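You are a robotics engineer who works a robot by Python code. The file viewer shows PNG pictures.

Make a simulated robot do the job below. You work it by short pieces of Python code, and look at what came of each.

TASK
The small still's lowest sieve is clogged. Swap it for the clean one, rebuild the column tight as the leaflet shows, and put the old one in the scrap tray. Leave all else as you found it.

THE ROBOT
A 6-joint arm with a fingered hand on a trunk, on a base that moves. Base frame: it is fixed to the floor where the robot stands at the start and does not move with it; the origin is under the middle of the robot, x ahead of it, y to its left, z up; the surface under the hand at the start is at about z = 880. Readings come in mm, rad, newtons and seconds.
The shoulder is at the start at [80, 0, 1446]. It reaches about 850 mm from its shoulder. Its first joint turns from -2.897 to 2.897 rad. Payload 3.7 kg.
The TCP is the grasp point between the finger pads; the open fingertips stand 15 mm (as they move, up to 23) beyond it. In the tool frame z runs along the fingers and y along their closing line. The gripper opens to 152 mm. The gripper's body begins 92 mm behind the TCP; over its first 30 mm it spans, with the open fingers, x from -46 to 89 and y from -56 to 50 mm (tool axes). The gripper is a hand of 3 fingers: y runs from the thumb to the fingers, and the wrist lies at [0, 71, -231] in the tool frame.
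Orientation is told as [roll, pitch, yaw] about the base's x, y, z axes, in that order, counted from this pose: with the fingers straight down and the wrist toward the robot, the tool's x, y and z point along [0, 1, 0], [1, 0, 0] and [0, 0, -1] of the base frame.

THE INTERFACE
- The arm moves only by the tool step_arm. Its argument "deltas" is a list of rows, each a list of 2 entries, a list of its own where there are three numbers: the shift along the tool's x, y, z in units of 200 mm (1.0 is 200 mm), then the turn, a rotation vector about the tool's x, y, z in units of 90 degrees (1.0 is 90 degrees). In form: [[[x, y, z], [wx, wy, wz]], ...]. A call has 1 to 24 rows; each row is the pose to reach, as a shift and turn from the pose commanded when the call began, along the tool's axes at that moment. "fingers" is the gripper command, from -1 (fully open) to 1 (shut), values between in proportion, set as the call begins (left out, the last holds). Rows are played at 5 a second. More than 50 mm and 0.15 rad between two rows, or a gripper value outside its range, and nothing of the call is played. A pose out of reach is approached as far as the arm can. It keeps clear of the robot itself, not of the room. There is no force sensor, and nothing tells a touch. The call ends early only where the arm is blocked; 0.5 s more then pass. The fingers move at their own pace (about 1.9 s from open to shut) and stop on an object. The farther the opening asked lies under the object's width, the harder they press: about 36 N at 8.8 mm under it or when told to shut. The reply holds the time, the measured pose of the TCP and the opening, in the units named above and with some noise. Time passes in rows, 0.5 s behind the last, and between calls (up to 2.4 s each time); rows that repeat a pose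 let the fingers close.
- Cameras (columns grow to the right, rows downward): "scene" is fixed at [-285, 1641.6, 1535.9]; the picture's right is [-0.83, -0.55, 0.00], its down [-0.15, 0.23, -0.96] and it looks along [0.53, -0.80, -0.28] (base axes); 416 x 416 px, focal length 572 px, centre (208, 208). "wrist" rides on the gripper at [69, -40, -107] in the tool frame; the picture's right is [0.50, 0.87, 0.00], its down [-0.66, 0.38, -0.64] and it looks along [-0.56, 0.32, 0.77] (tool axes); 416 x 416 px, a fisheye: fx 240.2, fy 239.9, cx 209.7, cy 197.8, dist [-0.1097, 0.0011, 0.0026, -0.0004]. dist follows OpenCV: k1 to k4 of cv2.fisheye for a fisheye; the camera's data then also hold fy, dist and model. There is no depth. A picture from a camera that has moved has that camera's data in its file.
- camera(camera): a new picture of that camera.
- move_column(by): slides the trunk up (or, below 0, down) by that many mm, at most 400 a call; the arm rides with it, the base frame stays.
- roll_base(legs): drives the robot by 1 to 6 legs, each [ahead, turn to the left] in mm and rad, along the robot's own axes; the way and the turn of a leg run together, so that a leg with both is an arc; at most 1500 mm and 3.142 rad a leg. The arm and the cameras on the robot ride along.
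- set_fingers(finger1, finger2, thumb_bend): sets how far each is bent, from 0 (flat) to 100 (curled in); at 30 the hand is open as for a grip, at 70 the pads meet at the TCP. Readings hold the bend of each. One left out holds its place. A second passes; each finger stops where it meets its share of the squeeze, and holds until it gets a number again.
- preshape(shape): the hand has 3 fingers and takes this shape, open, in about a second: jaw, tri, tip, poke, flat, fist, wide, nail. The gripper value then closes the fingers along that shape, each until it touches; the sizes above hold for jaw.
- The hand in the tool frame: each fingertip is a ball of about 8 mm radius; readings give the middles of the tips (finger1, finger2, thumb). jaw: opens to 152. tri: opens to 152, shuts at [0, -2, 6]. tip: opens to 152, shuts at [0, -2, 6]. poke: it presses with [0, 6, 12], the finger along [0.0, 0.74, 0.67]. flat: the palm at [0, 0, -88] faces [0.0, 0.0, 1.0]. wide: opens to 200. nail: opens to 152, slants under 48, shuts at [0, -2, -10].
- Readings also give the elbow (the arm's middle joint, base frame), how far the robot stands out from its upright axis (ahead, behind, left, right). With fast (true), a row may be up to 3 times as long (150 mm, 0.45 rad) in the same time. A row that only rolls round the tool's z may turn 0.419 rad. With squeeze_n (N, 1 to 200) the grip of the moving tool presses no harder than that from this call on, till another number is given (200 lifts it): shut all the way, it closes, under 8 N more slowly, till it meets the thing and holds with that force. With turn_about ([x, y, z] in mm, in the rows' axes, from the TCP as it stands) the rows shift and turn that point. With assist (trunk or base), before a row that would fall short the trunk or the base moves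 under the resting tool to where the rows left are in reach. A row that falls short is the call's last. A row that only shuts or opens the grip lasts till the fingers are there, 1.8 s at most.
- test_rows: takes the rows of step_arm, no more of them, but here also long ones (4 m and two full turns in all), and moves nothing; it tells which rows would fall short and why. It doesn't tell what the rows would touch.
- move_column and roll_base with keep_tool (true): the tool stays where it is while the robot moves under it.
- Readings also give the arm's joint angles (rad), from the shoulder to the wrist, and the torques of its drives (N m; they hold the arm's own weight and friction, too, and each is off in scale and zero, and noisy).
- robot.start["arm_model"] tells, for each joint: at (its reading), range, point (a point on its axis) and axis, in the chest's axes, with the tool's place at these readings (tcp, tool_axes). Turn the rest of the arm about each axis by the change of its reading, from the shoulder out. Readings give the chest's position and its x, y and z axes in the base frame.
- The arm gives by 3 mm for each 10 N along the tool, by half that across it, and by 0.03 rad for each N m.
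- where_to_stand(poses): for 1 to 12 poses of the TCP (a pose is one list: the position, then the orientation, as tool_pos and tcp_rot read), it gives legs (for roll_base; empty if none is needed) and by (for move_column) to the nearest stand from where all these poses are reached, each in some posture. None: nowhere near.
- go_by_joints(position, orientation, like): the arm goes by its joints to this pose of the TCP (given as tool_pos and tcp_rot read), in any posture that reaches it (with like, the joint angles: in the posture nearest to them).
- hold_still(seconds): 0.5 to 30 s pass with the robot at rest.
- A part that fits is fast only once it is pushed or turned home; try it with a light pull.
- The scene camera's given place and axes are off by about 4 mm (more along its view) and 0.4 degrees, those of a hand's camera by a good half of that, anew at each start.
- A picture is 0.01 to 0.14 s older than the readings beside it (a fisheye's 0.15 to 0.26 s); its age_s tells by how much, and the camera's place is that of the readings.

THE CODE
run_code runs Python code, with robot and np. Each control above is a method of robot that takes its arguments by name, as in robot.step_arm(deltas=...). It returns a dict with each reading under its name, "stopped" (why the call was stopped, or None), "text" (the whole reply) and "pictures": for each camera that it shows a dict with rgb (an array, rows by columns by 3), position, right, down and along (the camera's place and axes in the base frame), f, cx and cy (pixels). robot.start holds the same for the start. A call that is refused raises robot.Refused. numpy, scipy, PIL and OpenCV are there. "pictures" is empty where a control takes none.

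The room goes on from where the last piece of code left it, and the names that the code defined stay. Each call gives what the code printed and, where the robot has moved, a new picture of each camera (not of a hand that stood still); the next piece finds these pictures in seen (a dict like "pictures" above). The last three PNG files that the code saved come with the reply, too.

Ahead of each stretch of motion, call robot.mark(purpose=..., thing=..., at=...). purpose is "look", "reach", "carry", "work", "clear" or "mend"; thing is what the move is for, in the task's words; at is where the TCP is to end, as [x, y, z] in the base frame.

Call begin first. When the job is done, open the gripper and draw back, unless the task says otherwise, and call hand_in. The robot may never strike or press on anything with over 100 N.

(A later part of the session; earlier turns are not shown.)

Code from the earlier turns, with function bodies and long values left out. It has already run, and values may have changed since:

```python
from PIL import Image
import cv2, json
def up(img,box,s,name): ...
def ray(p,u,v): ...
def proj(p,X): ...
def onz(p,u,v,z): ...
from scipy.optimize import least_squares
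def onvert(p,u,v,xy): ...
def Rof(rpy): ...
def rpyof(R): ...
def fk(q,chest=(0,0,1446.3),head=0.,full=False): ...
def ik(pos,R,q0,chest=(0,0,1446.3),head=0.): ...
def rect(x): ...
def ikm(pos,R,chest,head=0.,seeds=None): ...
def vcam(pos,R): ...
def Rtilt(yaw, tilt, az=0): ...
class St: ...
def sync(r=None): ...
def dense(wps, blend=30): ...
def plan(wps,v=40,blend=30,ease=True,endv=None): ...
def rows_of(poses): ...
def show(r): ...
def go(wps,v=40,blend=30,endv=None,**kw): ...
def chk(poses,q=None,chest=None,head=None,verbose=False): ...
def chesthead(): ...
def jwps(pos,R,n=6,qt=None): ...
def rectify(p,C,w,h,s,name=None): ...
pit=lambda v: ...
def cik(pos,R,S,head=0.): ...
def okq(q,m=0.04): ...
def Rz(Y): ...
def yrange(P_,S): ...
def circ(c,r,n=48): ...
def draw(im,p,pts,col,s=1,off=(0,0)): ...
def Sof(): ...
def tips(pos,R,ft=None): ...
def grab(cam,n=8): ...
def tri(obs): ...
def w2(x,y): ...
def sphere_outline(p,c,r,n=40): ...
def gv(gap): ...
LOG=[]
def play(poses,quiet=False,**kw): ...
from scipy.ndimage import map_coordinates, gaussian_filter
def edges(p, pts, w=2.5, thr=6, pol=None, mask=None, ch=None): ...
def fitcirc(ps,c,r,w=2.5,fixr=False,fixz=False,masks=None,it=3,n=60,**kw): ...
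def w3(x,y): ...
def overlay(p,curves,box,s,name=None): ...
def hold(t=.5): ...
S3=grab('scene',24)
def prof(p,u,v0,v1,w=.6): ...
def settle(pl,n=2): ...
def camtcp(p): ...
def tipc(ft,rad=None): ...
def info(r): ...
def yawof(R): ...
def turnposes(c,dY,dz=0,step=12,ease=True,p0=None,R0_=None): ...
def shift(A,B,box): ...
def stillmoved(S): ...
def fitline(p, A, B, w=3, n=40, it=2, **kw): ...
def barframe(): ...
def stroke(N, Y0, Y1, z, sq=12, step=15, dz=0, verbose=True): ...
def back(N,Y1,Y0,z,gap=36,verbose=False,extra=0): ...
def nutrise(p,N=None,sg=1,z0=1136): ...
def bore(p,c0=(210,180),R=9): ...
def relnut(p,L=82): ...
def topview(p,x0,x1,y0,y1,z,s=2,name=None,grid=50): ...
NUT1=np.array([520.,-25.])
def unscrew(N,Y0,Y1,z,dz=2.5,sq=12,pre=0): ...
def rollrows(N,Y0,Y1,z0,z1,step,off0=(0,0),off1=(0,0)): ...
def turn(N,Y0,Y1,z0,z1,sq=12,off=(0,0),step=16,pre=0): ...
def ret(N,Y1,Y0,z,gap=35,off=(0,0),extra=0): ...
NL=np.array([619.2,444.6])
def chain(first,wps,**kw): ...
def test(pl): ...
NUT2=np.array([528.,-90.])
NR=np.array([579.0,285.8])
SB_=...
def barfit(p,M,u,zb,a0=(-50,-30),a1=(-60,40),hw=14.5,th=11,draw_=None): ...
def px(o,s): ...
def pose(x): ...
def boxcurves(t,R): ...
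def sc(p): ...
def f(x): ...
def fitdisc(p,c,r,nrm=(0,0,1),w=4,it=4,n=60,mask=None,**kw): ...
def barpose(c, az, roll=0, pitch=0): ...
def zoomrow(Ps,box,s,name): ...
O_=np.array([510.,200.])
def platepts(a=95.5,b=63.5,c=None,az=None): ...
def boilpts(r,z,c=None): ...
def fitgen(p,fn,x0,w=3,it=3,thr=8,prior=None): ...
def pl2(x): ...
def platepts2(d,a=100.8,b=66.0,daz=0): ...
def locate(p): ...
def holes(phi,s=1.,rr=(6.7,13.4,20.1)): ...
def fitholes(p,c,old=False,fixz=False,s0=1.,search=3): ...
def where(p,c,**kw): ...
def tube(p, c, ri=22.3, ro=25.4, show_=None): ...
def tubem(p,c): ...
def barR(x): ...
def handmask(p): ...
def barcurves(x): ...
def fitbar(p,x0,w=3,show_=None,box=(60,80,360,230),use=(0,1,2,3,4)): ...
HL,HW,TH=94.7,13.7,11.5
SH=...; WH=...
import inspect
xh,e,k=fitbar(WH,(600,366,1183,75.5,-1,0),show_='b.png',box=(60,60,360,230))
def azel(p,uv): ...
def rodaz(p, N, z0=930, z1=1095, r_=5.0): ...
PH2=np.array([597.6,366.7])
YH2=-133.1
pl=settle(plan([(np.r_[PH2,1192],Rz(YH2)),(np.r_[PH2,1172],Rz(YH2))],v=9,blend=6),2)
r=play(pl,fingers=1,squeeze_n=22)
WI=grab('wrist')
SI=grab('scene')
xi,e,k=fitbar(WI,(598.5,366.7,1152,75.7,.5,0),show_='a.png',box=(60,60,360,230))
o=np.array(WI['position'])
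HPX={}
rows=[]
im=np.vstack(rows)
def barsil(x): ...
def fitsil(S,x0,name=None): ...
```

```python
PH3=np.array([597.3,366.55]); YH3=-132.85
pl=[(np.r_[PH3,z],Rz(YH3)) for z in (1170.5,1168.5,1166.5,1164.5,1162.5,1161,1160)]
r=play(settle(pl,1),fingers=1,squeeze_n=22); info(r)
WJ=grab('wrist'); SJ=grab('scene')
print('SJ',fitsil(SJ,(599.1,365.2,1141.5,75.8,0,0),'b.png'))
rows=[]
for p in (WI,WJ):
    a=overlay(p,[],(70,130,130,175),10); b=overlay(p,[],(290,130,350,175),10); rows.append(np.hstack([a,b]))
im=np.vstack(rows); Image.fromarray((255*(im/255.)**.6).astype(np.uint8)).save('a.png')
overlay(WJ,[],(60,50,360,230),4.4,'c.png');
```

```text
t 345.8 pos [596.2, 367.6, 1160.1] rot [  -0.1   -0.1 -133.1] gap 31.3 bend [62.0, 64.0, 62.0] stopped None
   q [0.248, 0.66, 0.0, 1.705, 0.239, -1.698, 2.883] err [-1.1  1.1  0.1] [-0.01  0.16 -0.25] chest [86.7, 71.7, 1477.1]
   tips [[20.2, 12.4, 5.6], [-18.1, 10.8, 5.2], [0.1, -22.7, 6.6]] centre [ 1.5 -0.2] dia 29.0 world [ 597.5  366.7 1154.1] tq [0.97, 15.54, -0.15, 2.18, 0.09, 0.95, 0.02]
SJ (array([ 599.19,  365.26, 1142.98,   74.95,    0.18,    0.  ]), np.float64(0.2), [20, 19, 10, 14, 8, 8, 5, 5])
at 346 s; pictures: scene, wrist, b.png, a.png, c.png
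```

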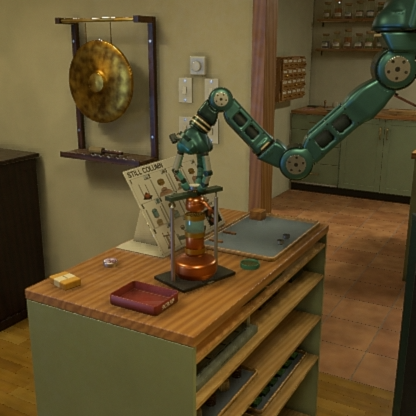

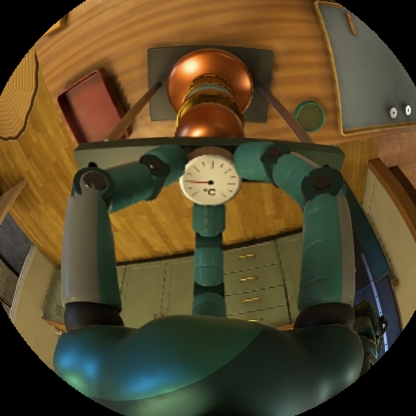

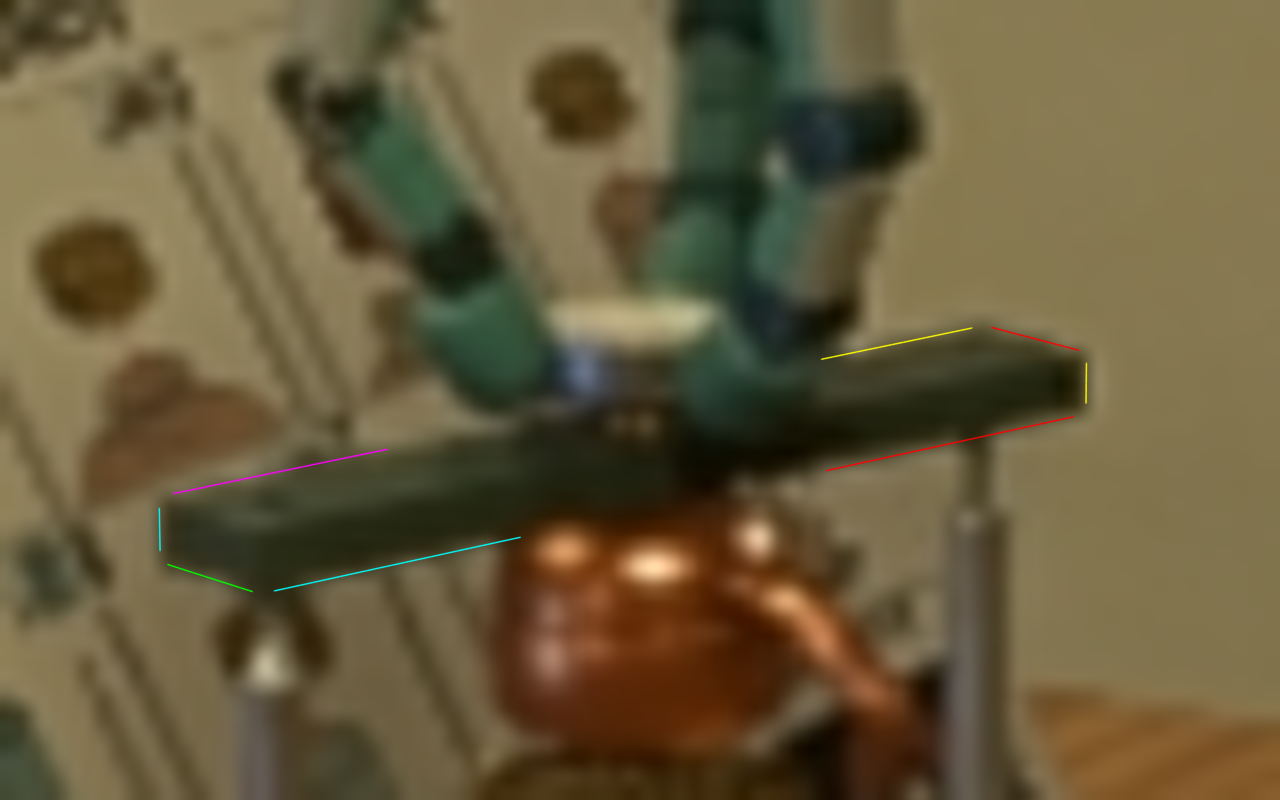

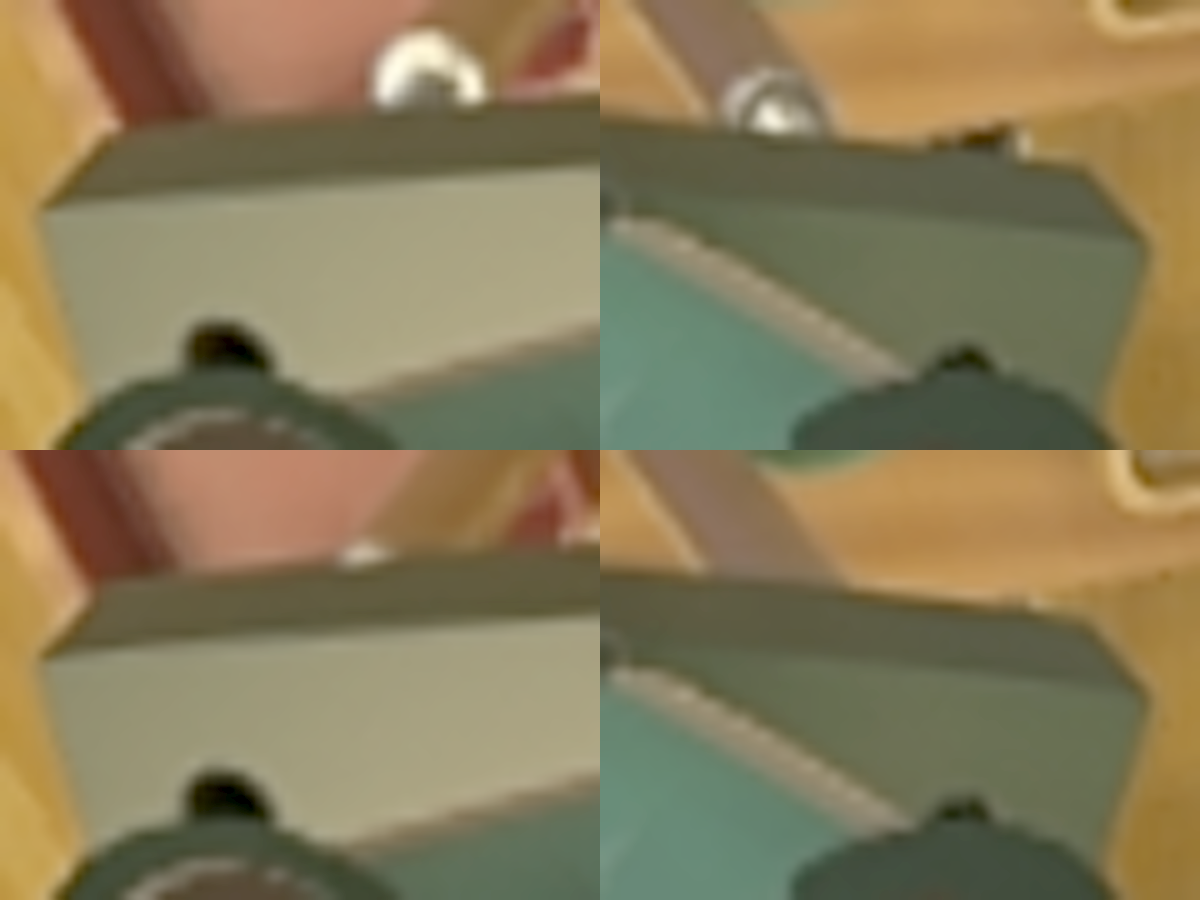

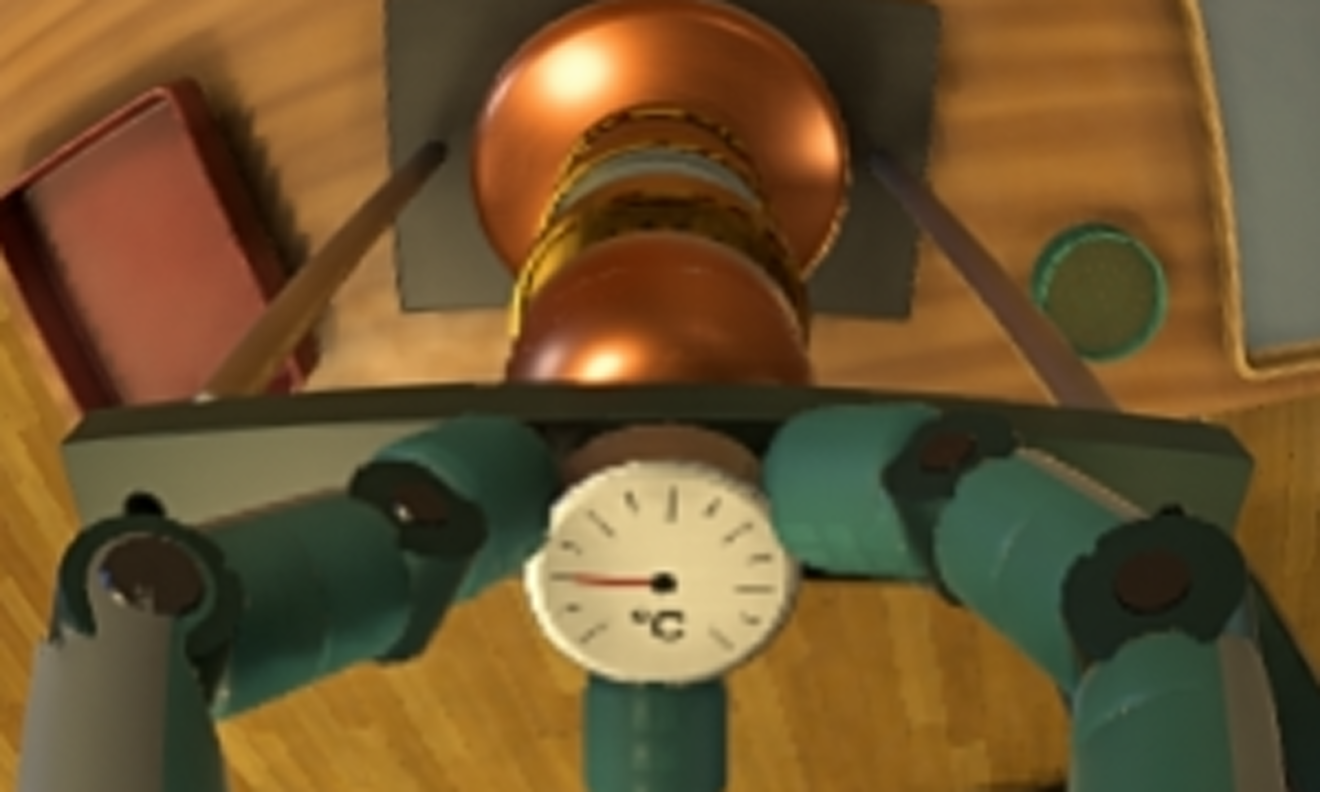

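```python
pl=[(np.r_[PH3,z],Rz(YH3)) for z in (1158,1155.5,1153,1150.5,1148,1146,1144.5,1143,1142,1141)]
r=play(settle(pl,1),fingers=1,squeeze_n=22); info(r)
WK=grab('wrist'); SK=grab('scene')
print('SK',fitsil(SK,(599.1,365.2,1124.5,75.8,0,0)))
a=overlay(SB_,[],(155,170,235,235),8); b=overlay(SK,[],(155,170,235,235),8); Image.fromarray(np.hstack([a,b])).save('a.png')
overlay(WK,[],(60,50,360,230),4.4,'c.png');
```

```text
t 348.5 pos [597.5, 366.2, 1140.5] rot [  -0.1   -0.1 -133.1] gap 31.2 bend [62.0, 64.0, 62.0] stopped None
   q [0.246, 0.627, 0.0, 1.686, 0.237, -1.648, 2.871] err [ 0.2 -0.4 -0.5] [-0.01  0.16 -0.25] chest [86.7, 71.6, 1477.1]
   tips [[20.2, 12.4, 5.6], [-18.1, 10.8, 5.2], [0.1, -22.7, 6.6]] centre [ 1.5 -0.2] dia 29.0 world [ 598.8  365.3 1134.5] tq [0.68, 14.88, 0.75, 1.92, 0.14, 0.73, 0.01]
SK (array([ 599.41,  365.4 , 1124.25,   74.84,   -0.16,    0.  ]), np.float64(0.1), [19, 20, 11, 13, 8, 7, 5, 5])
at 349 s; pictures: scene, wrist, a.png, c.png
```

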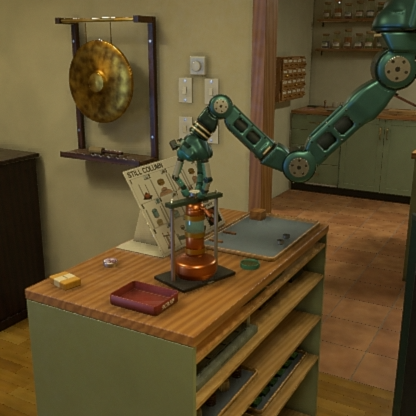

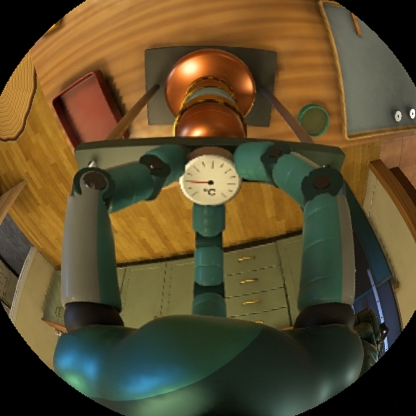

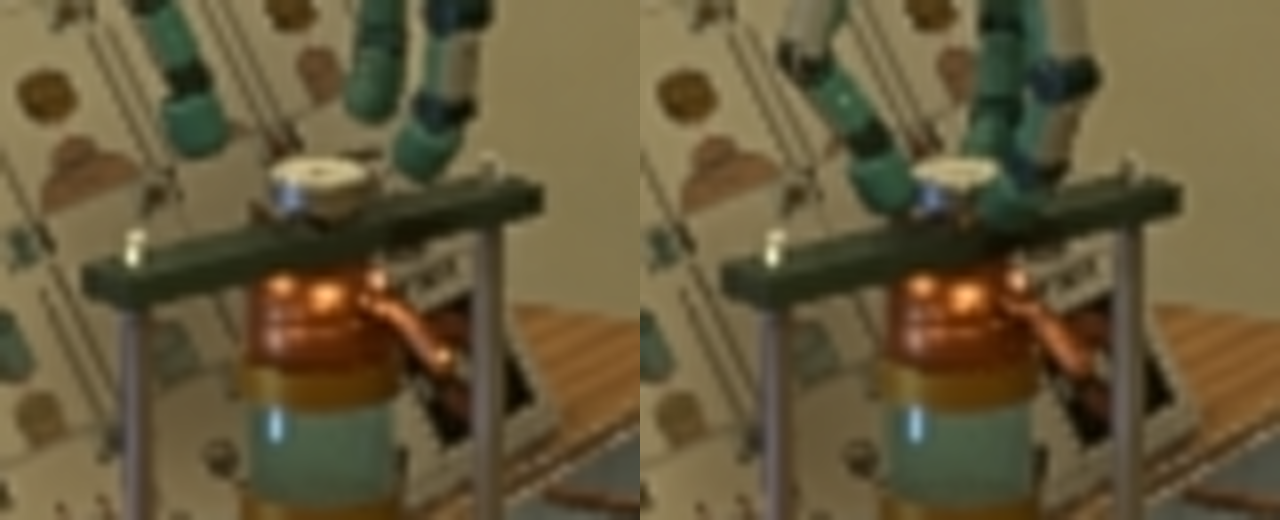

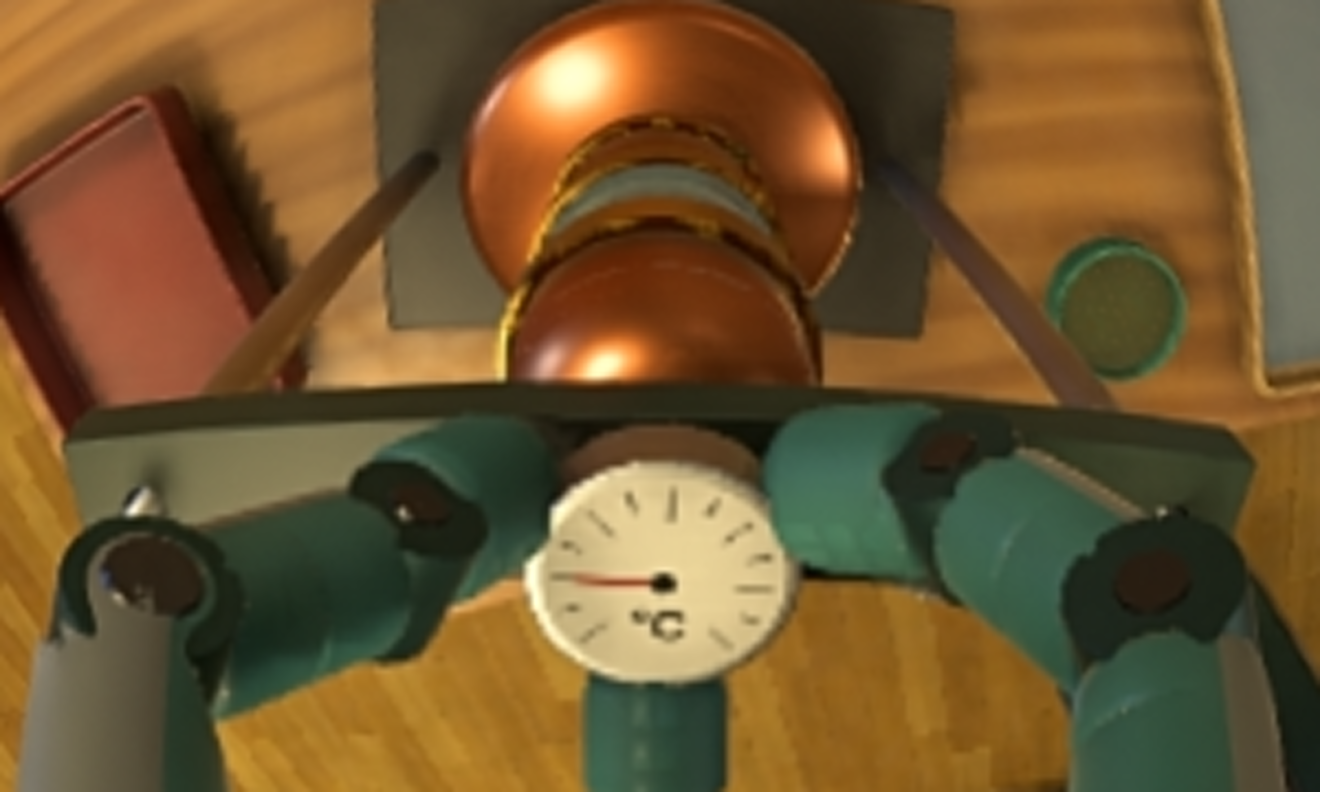

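```python
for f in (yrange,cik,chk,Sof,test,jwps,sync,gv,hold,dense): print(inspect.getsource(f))
print(NUT1,NUT2,O_)
for i,(p,R,r,w) in enumerate(LOG):
    print(i,r['t'],p.round(1),round(yawof(R),1),r['finger_gap'],np.round(np.array(r['tool_pos'])-p,1),r['joint torques'])
```

```text
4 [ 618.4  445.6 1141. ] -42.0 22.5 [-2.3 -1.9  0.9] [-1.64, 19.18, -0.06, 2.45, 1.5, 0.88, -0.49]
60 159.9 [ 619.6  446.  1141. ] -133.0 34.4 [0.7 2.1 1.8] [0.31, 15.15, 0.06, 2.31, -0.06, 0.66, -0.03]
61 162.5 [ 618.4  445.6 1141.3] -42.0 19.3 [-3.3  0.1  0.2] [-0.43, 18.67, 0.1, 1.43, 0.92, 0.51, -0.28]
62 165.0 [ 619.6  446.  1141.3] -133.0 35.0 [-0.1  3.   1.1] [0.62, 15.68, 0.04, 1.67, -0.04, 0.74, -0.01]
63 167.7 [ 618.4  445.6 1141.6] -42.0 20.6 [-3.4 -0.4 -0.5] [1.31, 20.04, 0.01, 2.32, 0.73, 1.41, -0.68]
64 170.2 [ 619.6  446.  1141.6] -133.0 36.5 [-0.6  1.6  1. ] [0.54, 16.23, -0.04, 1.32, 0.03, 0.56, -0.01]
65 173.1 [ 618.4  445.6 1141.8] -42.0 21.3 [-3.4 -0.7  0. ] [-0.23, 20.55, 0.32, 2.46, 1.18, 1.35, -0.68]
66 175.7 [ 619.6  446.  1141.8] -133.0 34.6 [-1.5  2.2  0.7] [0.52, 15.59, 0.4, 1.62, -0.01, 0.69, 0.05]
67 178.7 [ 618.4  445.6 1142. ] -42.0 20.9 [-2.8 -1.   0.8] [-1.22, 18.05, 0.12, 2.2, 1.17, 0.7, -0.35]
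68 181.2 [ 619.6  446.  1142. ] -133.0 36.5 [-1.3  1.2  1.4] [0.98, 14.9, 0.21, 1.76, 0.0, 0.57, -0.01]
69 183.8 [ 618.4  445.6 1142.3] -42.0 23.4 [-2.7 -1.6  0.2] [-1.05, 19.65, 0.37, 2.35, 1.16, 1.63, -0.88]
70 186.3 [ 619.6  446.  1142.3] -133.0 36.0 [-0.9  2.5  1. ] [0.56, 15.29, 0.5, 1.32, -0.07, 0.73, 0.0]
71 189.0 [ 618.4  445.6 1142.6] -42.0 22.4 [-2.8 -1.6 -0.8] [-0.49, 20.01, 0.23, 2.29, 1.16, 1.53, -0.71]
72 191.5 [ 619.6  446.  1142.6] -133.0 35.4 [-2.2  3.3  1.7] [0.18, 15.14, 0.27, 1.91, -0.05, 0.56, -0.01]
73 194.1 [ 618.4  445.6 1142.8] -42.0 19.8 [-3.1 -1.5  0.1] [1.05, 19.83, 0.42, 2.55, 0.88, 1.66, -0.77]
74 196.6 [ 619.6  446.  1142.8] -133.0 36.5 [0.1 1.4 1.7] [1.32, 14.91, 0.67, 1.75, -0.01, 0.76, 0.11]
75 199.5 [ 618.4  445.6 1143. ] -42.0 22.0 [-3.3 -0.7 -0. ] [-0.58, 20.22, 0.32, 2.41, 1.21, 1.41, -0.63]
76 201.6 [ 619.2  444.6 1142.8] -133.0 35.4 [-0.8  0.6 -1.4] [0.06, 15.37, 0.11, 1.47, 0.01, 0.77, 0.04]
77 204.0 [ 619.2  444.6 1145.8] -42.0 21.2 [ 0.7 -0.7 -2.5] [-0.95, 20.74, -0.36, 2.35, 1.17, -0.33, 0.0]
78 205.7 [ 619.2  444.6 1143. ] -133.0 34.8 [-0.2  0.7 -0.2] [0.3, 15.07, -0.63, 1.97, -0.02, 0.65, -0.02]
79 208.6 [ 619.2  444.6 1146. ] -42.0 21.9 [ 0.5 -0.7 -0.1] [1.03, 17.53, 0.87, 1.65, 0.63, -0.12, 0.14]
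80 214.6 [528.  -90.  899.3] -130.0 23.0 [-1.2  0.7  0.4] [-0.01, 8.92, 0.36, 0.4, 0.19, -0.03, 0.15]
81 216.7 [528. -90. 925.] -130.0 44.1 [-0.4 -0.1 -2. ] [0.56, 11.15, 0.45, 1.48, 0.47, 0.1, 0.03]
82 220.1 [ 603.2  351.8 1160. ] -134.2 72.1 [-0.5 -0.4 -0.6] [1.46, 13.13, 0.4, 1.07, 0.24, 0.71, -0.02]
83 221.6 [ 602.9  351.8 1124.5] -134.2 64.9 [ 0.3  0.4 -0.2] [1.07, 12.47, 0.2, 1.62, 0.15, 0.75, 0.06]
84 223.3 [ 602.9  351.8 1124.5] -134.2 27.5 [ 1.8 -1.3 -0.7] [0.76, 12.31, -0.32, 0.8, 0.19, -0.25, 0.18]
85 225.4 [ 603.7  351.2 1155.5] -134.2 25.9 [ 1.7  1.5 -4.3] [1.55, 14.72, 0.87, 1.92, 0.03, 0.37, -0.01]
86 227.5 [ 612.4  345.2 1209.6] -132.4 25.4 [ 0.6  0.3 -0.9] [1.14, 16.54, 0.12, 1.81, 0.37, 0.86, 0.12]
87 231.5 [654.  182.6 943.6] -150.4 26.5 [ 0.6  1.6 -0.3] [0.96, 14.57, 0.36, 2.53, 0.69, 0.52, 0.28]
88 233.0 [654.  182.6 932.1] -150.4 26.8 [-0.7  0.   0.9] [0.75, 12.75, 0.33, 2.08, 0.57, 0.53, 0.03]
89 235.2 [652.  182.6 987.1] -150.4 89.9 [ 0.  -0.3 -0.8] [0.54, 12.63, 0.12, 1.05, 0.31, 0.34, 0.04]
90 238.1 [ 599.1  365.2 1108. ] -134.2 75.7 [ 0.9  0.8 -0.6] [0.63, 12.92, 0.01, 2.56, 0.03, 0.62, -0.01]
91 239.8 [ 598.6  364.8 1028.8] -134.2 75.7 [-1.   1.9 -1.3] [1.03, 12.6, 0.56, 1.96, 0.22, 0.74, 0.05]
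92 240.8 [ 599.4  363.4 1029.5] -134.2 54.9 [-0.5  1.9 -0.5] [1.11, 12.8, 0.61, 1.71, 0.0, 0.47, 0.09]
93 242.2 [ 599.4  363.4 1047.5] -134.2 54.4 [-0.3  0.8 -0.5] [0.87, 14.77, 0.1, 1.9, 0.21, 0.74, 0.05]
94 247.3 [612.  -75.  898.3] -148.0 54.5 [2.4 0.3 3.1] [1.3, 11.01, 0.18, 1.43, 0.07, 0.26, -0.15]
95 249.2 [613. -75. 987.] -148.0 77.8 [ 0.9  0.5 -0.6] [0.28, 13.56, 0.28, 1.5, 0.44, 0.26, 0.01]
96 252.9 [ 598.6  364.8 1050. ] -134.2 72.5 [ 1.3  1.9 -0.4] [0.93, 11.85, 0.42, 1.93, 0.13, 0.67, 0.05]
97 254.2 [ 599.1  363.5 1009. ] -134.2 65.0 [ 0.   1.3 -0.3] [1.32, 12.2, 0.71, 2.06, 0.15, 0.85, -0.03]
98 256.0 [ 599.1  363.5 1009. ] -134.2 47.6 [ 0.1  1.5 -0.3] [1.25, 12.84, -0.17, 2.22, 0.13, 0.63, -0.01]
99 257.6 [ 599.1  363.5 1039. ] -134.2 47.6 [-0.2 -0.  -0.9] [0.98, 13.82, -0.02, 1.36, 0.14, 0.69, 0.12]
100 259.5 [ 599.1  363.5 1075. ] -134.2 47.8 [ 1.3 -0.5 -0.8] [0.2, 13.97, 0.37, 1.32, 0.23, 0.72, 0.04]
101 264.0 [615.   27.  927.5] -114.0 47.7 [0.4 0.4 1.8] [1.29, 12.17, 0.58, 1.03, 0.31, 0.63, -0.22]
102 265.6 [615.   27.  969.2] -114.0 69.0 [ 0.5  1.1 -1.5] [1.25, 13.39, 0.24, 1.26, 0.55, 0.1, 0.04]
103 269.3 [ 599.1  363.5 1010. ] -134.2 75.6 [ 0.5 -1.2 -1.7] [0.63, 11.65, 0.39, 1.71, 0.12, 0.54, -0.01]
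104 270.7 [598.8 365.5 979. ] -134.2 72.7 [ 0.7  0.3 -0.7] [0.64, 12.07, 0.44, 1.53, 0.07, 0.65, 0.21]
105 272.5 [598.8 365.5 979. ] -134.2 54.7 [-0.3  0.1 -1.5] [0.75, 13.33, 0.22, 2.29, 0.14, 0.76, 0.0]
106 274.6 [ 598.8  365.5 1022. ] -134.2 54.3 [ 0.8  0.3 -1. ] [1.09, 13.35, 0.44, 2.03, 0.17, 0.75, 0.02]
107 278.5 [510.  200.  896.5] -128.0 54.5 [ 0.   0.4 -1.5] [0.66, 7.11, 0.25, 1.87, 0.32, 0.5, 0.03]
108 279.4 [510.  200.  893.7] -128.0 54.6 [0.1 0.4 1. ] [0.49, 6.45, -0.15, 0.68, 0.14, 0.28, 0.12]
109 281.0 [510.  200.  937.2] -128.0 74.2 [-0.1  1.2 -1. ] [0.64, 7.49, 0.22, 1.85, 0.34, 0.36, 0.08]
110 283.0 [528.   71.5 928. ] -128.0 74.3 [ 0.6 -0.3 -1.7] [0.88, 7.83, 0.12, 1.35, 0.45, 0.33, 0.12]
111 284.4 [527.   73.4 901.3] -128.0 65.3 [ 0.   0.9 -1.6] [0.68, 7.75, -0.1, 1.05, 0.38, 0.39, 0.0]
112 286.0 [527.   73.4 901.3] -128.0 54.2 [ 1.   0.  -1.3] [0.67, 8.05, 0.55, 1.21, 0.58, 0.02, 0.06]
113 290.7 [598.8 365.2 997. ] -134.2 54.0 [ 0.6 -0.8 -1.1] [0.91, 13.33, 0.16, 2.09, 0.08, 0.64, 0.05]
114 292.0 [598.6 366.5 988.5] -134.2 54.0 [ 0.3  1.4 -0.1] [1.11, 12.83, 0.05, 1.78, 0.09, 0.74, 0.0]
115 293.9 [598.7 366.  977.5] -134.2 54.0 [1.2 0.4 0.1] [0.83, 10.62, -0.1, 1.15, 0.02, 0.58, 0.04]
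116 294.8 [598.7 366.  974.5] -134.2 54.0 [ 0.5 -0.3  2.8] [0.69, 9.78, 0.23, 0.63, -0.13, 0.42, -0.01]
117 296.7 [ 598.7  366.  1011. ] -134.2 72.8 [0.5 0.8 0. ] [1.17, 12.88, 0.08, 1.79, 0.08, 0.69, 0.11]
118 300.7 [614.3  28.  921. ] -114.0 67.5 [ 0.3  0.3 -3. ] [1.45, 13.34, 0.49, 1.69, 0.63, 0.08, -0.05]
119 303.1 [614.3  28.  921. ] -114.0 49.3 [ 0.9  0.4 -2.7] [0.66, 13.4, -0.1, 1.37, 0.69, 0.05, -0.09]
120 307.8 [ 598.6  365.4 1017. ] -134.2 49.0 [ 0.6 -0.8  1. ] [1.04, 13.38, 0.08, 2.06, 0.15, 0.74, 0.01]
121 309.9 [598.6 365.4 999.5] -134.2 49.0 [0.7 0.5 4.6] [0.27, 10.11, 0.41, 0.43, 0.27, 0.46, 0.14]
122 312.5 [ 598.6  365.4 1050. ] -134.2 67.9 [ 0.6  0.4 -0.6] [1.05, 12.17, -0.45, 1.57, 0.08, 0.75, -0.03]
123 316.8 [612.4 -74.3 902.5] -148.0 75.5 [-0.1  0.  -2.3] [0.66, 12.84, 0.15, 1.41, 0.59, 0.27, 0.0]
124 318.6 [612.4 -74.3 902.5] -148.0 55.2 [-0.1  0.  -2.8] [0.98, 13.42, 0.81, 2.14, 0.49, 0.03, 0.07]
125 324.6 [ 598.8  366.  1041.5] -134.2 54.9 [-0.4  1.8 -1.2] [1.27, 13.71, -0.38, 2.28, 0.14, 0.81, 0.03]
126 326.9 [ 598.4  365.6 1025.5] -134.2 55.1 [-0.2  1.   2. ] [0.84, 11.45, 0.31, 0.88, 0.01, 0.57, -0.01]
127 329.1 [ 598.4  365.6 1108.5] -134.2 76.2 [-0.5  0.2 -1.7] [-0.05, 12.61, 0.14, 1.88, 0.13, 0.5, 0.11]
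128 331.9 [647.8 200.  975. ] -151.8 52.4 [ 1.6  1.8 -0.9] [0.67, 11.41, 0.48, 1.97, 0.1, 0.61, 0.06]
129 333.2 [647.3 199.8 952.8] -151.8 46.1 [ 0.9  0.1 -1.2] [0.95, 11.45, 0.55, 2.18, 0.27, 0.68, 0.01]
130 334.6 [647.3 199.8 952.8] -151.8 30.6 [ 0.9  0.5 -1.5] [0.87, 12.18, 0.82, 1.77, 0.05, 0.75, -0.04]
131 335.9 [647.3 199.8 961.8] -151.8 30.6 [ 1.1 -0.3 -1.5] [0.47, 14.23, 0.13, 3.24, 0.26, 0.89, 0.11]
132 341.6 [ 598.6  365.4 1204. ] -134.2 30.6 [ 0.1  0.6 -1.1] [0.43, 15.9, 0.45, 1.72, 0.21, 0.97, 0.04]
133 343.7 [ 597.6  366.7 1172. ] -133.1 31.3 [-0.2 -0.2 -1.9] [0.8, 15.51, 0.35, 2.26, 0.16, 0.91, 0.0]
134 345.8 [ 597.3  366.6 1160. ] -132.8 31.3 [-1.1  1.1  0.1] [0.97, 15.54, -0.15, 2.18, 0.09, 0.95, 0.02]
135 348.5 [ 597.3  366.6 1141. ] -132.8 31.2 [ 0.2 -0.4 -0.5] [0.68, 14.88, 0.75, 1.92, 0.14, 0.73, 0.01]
at 349 s; pictures: none, as the robot has not moved
```

```python
for i,(p,R,r,w) in enumerate(LOG[:61]):
    print(i,r['t'],p.round(1),round(yawof(R),1),r['finger_gap'],np.round(np.array(r['tool_pos'])-p,1),r['joint torques'],np.round(r['joint angles'],2)[[3,4,5,6]])
print(NUT1,NUT2)
```

```text
0 12.2 [ 580.  288. 1168.] -135.0 74.3 [-2.5  1.  -0.4] [0.74, 15.76, 0.52, 1.67, 0.07, 0.6, -0.04] [ 1.37  0.18 -1.52  2.9 ]
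1 14.3 [ 575.4  287.8 1142. ] -135.0 42.3 [ 2.1  0.3 -1. ] [1.14, 14.92, 0.73, 1.29, 0.06, 0.69, -0.01] [ 1.35  0.19 -1.46  2.89]
2 16.3 [ 575.8  286.7 1134.5] -135.0 33.9 [-0.5  1.2  2.5] [1.11, 11.64, 0.11, 0.29, 0.01, -0.13, -0.01] [ 1.36  0.19 -1.45  2.89]
3 17.6 [ 576.   286.7 1138.2] -135.0 20.2 [-2.6  1.  -0.7] [1.84, 13.88, 0.61, 1.92, -0.59, 0.41, -0.08] [ 1.36  0.18 -1.46  2.89]
4 19.5 [ 575.1  286.5 1138.4] -111.0 20.6 [-2.1 -0.2 -2.4] [0.58, 17.85, 0.61, 1.99, 0.39, 1.24, -0.2] [ 1.27  0.46 -1.55  2.49]
5 21.5 [ 576.1  285.7 1138.4] -54.0 21.1 [-1.3 -3.6 -1.8] [-3.97, 18.73, 0.33, 2.93, 2.17, 1.3, -0.7] [ 0.66  0.71 -1.86  1.52]
6 23.3 [ 576.3  287.  1139. ] -134.0 38.2 [-1.3  0.9 -0.3] [0.62, 15.04, 0.36, 1.45, 0.1, 0.82, 0.03] [ 1.35  0.21 -1.46  2.87]
7 25.7 [ 576.3  287.  1138.8] -47.0 23.0 [-2.4 -4.8 -2.5] [-3.6, 19.28, 0.56, 2.32, 2.05, 0.85, -0.56] [ 0.5   0.68 -1.87  1.36]
8 28.4 [ 576.3  287.  1139. ] -137.0 36.9 [-2.2 -0.9 -0.9] [0.17, 15.0, 0.41, 1.58, -0.06, 0.64, -0.01] [ 1.37  0.16 -1.46  2.93]
9 30.9 [ 578.6  286.2 1139.5] -47.0 21.4 [ 0.  -1.9 -1.2] [-1.37, 18.83, 0.12, 1.42, 1.46, 0.49, -0.41] [ 0.46  0.68 -1.86  1.35]
10 33.6 [ 578.6  286.2 1139.5] -137.0 36.0 [0. 0. 0.] [0.3, 14.72, 0.4, 2.37, -0.02, 0.57, -0.05] [ 1.35  0.17 -1.45  2.92]
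11 36.0 [ 579.3  286.  1142. ] -47.0 20.0 [-1.1 -0.6 -1. ] [-0.96, 19.84, 0.6, 2.12, 1.32, 0.38, -0.3] [ 0.43  0.68 -1.85  1.34]
12 38.2 [ 579.3  286.  1139.8] -137.0 37.4 [-1.4 -0.7  0.2] [0.92, 16.0, 0.34, 1.41, 0.1, 0.58, 0.03] [ 1.34  0.17 -1.45  2.92]
13 41.3 [ 579.3  286.  1142.5] -47.0 20.4 [-0.6 -0.8 -3.2] [1.15, 21.46, 0.27, 2.0, 1.07, 0.18, -0.15] [ 0.47  0.68 -1.86  1.35]
14 43.4 [ 579.3  286.  1140. ] -137.0 34.7 [ 0.1  1.6 -0.7] [0.6, 14.99, 0.16, 1.6, 0.02, 0.67, -0.04] [ 1.35  0.16 -1.45  2.92]
15 45.9 [ 579.3  286.  1142.5] -47.0 18.6 [-1.8 -0.9 -2.6] [-1.18, 19.74, 0.55, 2.24, 1.23, 0.15, 0.0] [ 0.45  0.68 -1.85  1.35]
16 47.9 [ 579.3  286.  1140. ] -137.0 36.5 [-1.   0.8 -1.4] [0.52, 15.02, 0.74, 1.07, -0.02, 0.79, -0.02] [ 1.35  0.18 -1.45  2.92]
17 50.7 [ 579.3  286.  1142.5] -47.0 23.0 [-1.2 -0.3 -3.8] [-1.15, 21.06, -0.03, 2.4, 1.24, 0.02, -0.06] [ 0.44  0.68 -1.85  1.35]
18 52.8 [ 579.3  286.  1140. ] -137.0 36.5 [ 0.1  0.5 -1.6] [0.31, 15.4, 0.02, 1.6, 0.0, 0.5, -0.12] [ 1.34  0.17 -1.45  2.92]
19 55.3 [ 579.3  286.  1142.5] -47.0 20.7 [ 0.1 -0.4 -2.2] [-1.06, 19.97, 0.33, 2.59, 1.14, 0.35, -0.3] [ 0.42  0.68 -1.84  1.34]
20 57.3 [ 579.3  286.  1140. ] -137.0 35.5 [-1.4 -0.6  0.3] [0.74, 15.21, 0.02, 1.35, -0.07, 0.57, -0.1] [ 1.35  0.17 -1.45  2.92]
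21 59.9 [ 579.3  286.  1142.5] -47.0 18.9 [-0.8 -0.4 -1.2] [-0.93, 20.17, 0.16, 1.93, 1.58, -0.06, -0.05] [ 0.44  0.68 -1.85  1.35]
22 62.1 [ 579.3  286.  1140. ] -137.0 34.6 [-1.8  0.  -0.2] [0.18, 15.25, 0.19, 1.42, 0.0, 0.79, 0.09] [ 1.35  0.17 -1.45  2.92]
23 64.8 [ 579.3  286.  1143. ] -47.0 18.5 [-2.   0.  -2.8] [0.57, 20.01, 0.41, 1.77, 0.96, 0.15, -0.16] [ 0.44  0.68 -1.85  1.35]
24 66.8 [ 579.3  286.  1140.9] -137.0 36.6 [-1.1  1.4 -0.7] [1.07, 15.41, 0.3, 2.05, -0.08, 0.6, -0.01] [ 1.34  0.17 -1.46  2.92]
25 69.7 [ 579.3  286.  1143.3] -47.0 20.6 [ 0.2 -0.1 -1.4] [0.41, 19.31, 0.33, 2.46, 0.72, 0.2, -0.22] [ 0.41  0.68 -1.84  1.33]
26 71.8 [ 579.3  286.  1141.2] -137.0 34.7 [0.  0.2 0.4] [1.27, 14.92, 0.27, 1.52, 0.02, 0.65, -0.03] [ 1.35  0.17 -1.46  2.92]
27 74.3 [ 579.3  286.  1143.6] -47.0 19.7 [-0.7 -0.9 -2.5] [-0.69, 19.91, 0.13, 2.44, 1.12, -0.09, 0.01] [ 0.44  0.68 -1.85  1.35]
28 76.6 [ 579.3  286.  1141.5] -137.0 37.3 [-0.5  0.9 -0.4] [1.0, 15.79, 0.21, 1.59, 0.09, 0.55, -0.02] [ 1.35  0.17 -1.45  2.92]
29 79.5 [ 579.3  286.  1144.1] -47.0 20.3 [-0.4 -0.2 -2.5] [-0.47, 19.38, 0.0, 2.09, 0.86, -0.03, 0.0] [ 0.46  0.68 -1.86  1.35]
30 81.6 [ 579.3  286.  1141.7] -137.0 35.6 [ 0.7  0.4 -0.9] [0.63, 16.17, 0.65, 1.72, 0.03, 0.63, -0.01] [ 1.35  0.16 -1.46  2.92]
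31 84.4 [ 579.3  286.  1144.3] -47.0 20.1 [-2.5 -1.1 -3.2] [0.09, 20.81, 0.39, 2.46, 0.75, 0.43, -0.23] [ 0.45  0.68 -1.85  1.35]
32 86.5 [ 579.3  286.  1142. ] -137.0 36.2 [-0.6 -0.2 -0.8] [0.55, 14.43, 0.05, 1.65, 0.21, 0.72, 0.02] [ 1.35  0.16 -1.46  2.92]
33 88.9 [ 579.3  286.  1144.6] -47.0 21.9 [-1.3 -1.  -1.9] [-1.72, 20.48, 0.34, 2.16, 1.52, 0.24, -0.29] [ 0.42  0.68 -1.85  1.34]
34 91.0 [ 579.3  286.  1142.2] -137.0 38.1 [-0.6  0.2 -0.7] [-0.19, 15.86, 0.38, 2.5, -0.14, 0.54, 0.02] [ 1.35  0.18 -1.46  2.92]
35 94.0 [ 579.3  286.  1144.8] -47.0 22.7 [-0.7 -0.6 -3.4] [-0.68, 19.94, 0.39, 2.14, 1.3, 0.02, -0.17] [ 0.44  0.68 -1.86  1.35]
36 96.0 [ 579.3  286.  1142.5] -137.0 36.6 [ 0.2 -0.1 -0.6] [-0.03, 15.44, 0.61, 1.7, -0.04, 0.54, 0.02] [ 1.35  0.17 -1.46  2.92]
37 98.8 [ 579.3  286.  1145.1] -47.0 21.8 [-1.1  0.4 -2.8] [-0.84, 20.5, 0.64, 2.1, 1.26, 0.02, -0.05] [ 0.44  0.68 -1.86  1.35]
38 101.0 [ 579.3  286.  1142.7] -137.0 37.8 [-0.5  0.2  0.1] [1.48, 15.64, 0.17, 1.8, -0.08, 0.68, 0.05] [ 1.35  0.17 -1.46  2.92]
39 103.7 [ 579.3  286.  1145.3] -47.0 21.0 [ 0.1  1.2 -0.8] [0.5, 17.43, 0.46, 2.02, 0.65, 0.08, -0.02] [ 0.46  0.68 -1.86  1.35]
40 106.0 [ 579.3  286.  1143. ] -137.0 34.8 [ 0.2  0.5 -0.2] [0.32, 15.33, 0.11, 1.83, -0.03, 0.71, 0.07] [ 1.35  0.16 -1.46  2.92]
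41 108.6 [ 579.3  286.  1145.6] -47.0 20.4 [-0.1  0.1  0. ] [0.15, 17.66, 0.11, 1.86, 0.65, -0.26, 0.01] [ 0.43  0.68 -1.85  1.35]
42 112.8 [520. -25. 903.] -112.0 20.1 [-2.5 -1.2  0.3] [0.92, 10.9, 0.45, 1.83, 0.53, 0.08, 0.19] [ 1.17  0.69 -1.45  1.68]
43 114.1 [520.  -25.  894.3] -112.0 21.5 [-0.3 -0.2  4.8] [0.73, 6.92, 0.45, 0.09, -0.17, 0.39, -0.1] [ 1.14  0.7  -1.43  1.67]
44 115.5 [520. -25. 925.] -112.0 47.3 [-0.3  1.4  0. ] [0.75, 10.68, -0.08, 1.31, 0.52, 0.1, 0.01] [ 1.26  0.69 -1.52  1.74]
45 117.8 [ 649.8  -56.7 1178. ] -166.0 47.3 [-0.6  2.2  1.4] [0.93, 15.39, 0.34, 1.4, 0.06, 0.64, 0.02] [ 1.4   0.25 -1.57  2.83]
46 122.9 [ 615.   443.3 1141. ] -133.0 37.0 [-1.8  0.3  0. ] [1.18, 16.11, 0.31, 1.08, 0.11, 0.81, 0.01] [ 1.4   0.16 -1.48  2.94]
47 125.3 [ 618.4  445.6 1139.6] -37.0 20.0 [-2.6 -0.3 -0.6] [-2.15, 19.71, 0.48, 2.66, 1.64, 1.08, -0.55] [ 0.34  0.66 -1.86  1.23]
48 128.2 [ 618.4  445.6 1139.6] -133.0 35.8 [-1.6  0.3  0.8] [0.6, 14.5, -0.1, 1.61, -0.11, 0.63, 0.03] [ 1.38  0.16 -1.47  2.94]
49 130.8 [ 618.4  445.6 1139.8] -37.0 19.6 [-0.9 -1.   1.1] [-3.73, 18.83, 0.54, 1.23, 1.92, 0.29, -0.49] [ 0.33  0.66 -1.86  1.23]
50 133.5 [ 619.6  446.  1139.8] -133.0 35.9 [-0.9  1.3  1.5] [1.28, 15.62, 0.2, 1.53, 0.03, 0.73, -0.06] [ 1.36  0.16 -1.46  2.94]
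51 136.4 [ 618.4  445.6 1140. ] -42.0 22.4 [-1.8 -0.4  1.4] [-1.37, 18.4, 0.96, 1.4, 1.21, 0.48, -0.41] [ 0.53  0.69 -1.89  1.38]
52 138.8 [ 619.6  446.  1140. ] -133.0 35.5 [-0.9  3.1  2. ] [0.68, 14.74, -0.28, 1.68, 0.04, 0.71, 0.1] [ 1.37  0.17 -1.46  2.93]
53 141.6 [ 618.4  445.6 1140.3] -42.0 19.9 [-1.9 -0.3  0. ] [-1.21, 19.2, 0.39, 1.92, 1.25, 0.54, -0.39] [ 0.52  0.69 -1.89  1.37]
54 144.1 [ 619.6  446.  1140.3] -133.0 35.0 [-1.1  1.   1.3] [0.56, 16.48, 0.41, 1.48, -0.03, 0.79, -0.07] [ 1.36  0.16 -1.46  2.94]
55 146.9 [ 618.4  445.6 1140.6] -42.0 22.3 [-2.5 -2.2  0. ] [-2.34, 18.05, 0.24, 1.96, 1.48, 0.69, -0.43] [ 0.52  0.69 -1.89  1.37]
56 149.4 [ 619.6  446.  1140.6] -133.0 35.2 [-0.9  1.2  2. ] [0.22, 15.35, 0.23, 1.25, -0.05, 0.6, 0.06] [ 1.37  0.16 -1.46  2.94]
57 152.2 [ 618.4  445.6 1140.8] -42.0 20.6 [-1.4 -1.8  0.3] [-2.28, 17.92, 0.82, 1.38, 1.43, 0.53, -0.28] [ 0.54  0.7  -1.9   1.38]
58 154.6 [ 619.6  446.  1140.8] -133.0 37.1 [-0.9  1.6  1.1] [0.6, 15.41, -0.01, 1.85, -0.02, 0.75, 0.07] [ 1.36  0.17 -1.46  2.94]
59 157.4 [ 618.4  445.6 1141. ] -42.0 22.5 [-2.3 -1.9  0.9] [-1.64, 19.18, -0.06, 2.45, 1.5, 0.88, -0.49] [ 0.52  0.69 -1.89  1.37]
60 159.9 [ 619.6  446.  1141. ] -133.0 34.4 [0.7 2.1 1.8] [0.31, 15.15, 0.06, 2.31, -0.06, 0.66, -0.03] [ 1.36  0.16 -1.46  2.94]
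[520. -25.] [528. -90.]
at 349 s; pictures: none, as the robot has not moved
```

```python
robot.mark(purpose="work",thing="head and gauge (push home)",at=[597.3,366.5,1137.5])
r=play([(np.r_[PH3,z],Rz(YH3)) for z in (1139,1137.3,1137.3)],fingers=1,squeeze_n=22); info(r)
SL=grab('scene'); print('pushed',fitsil(SL,(599.1,365.2,1124.5,75.8,0,0)))
robot.mark(purpose="clear",thing="gauge",at=[597.3,366.5,1142])
r=play([(np.r_[PH3,1140.5],Rz(YH3)),(np.r_[PH3,1141.5],Rz(YH3))],fingers=gv(46)); info(r)
WM=grab('wrist'); SM=grab('scene'); print('released',fitsil(SM,(599.1,365.2,1124.5,75.8,0,0)))
N2=np.array([527.5,-89.5])
pl=settle(plan([(np.r_[PH3,1185],Rz(YH3)),((562,190,1185),Rz(-132)),(np.r_[N2,990],Rz(-130)),(np.r_[N2,925],Rz(-130))],v=42,blend=45),1)
if r['finger_gap']>38 and test(pl):
    robot.mark(purpose="reach",thing="nut",at=[527.5,-89.5,899.5])
    r=play(pl,fingers=gv(44)); info(r)
    WN=grab('wrist'); SN=grab('scene'); print('free',fitsil(SN,(599.1,365.2,1124.5,75.8,0,0))); stillmoved(SN)
    a=overlay(S3,[],(155,170,235,290),7); b=overlay(SN,[],(155,170,235,290),7); Image.fromarray(np.hstack([a,b])).save('a.png')
    overlay(WN,[circ((527.5,-89.5,897),12.5),circ((527.5,-89.5,884.5),12.5)],(140,100,280,230),8,'b.png');
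```

```text
t 349.6 pos [597.3, 367.0, 1141.7] rot [  -0.1    0.2 -133. ] gap 31.3 bend [62.0, 64.0, 62.0] stopped None
   q [0.246, 0.623, 0.0, 1.686, 0.237, -1.641, 2.868] err [0.  0.4 4.4] [ 0.2  -0.03 -0.13] chest [86.5, 70.8, 1478.3]
   tips [[20.2, 12.4, 5.6], [-18.1, 10.8, 5.2], [0.1, -22.7, 6.6]] centre [ 1.5 -0.2] dia 29.0 world [ 598.6  366.1 1135.7] tq [0.76, 10.79, 0.21, 0.44, -0.01, -0.05, 0.07]
pushed (array([ 599.39,  365.39, 1124.21,   74.79,   -0.17,    0.  ]), np.float64(0.1), [19, 20, 12, 13, 8, 7, 5, 5])
t 350.5 pos [597.3, 367.0, 1141.3] rot [  -0.1   -0.1 -133. ] gap 37.9 bend [59.0, 61.0, 60.0] stopped None
   q [0.246, 0.625, 0.0, 1.684, 0.237, -1.644, 2.869] err [ 0.   0.4 -0.2] [ 0.04  0.12 -0.19] chest [86.0, 70.2, 1478.2]
   tips [[24.6, 14.1, 5.7], [-22.1, 12.6, 6.6], [0.2, -28.6, 6.3]] centre [ 1.7 -1.1] dia 39.0 world [ 599.3  366.7 1135.3] tq [0.76, 12.72, 0.32, 0.8, 0.09, 0.72, 0.03]
released (array([ 599.41,  365.4 , 1124.21,   74.83,   -0.17,    0.  ]), np.float64(0.1), [19, 20, 12, 13, 8, 7, 5, 5])
at 351 s; pictures: scene, wrist
```

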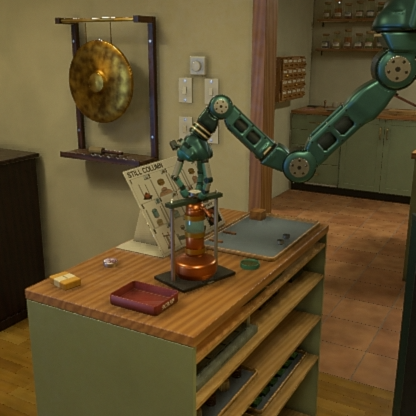

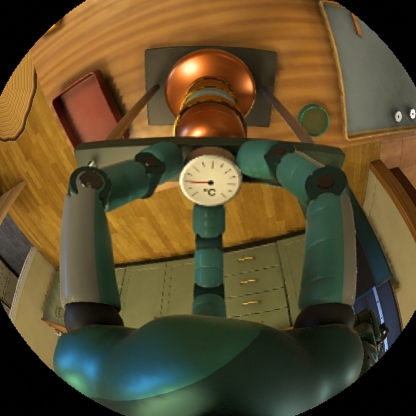

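```python
if test(pl):
    robot.mark(purpose="reach",thing="nut",at=[527.5,-89.5,899.5])
    r=play(pl,fingers=gv(46)); info(r)
    WN=grab('wrist'); SN=grab('scene'); print('free',fitsil(SN,(599.1,365.2,1124.5,75.8,0,0))); stillmoved(SN)
    a=overlay(S3,[],(155,170,235,290),7); b=overlay(SN,[],(155,170,235,290),7); Image.fromarray(np.hstack([a,b])).save('a.png')
    overlay(WN,[circ((527.5,-89.5,897),12.5),circ((527.5,-89.5,884.5),12.5)],(140,100,280,230),8,'b.png');
```

```text
worst 0.0 margin 0.0 dq 0.14 end q [ 1.36  0.39  0.    1.23  0.7  -1.59  1.63]
18 rows ok
t 354.9 pos [526.1, -89.8, 923.7] rot [  -0.1    0.1 -129.9] gap 46.1 bend [58.0, 58.0, 58.0] stopped None
   q [1.367, 0.396, 0.0, 1.223, 0.698, -1.595, 1.621] err [-1.4 -0.3 -1.3] [0.12 0.05 0.11] chest [85.9, 69.9, 1478.2]
   tips [[27.3, 15.8, 6.8], [-27.0, 16.1, 6.3], [0.1, -31.7, 5.7]] centre [ 0.1 -0.1] dia 47.1 world [526.2 -89.7 917.7] tq [0.7, 10.09, 0.62, 1.87, 0.54, -0.01, 0.01]
free (array([ 599.41,  365.4 , 1124.28,   74.87,   -0.19,    0.  ]), np.float64(0.1), [19, 20, 13, 13, 8, 6, 5, 5])
still shift px: baseL [-0.01 -0.02] baseR [-0.38 -0.02] baseF [-0.02 -0.01]
at 355 s; pictures: scene, wrist, a.png, b.png
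```

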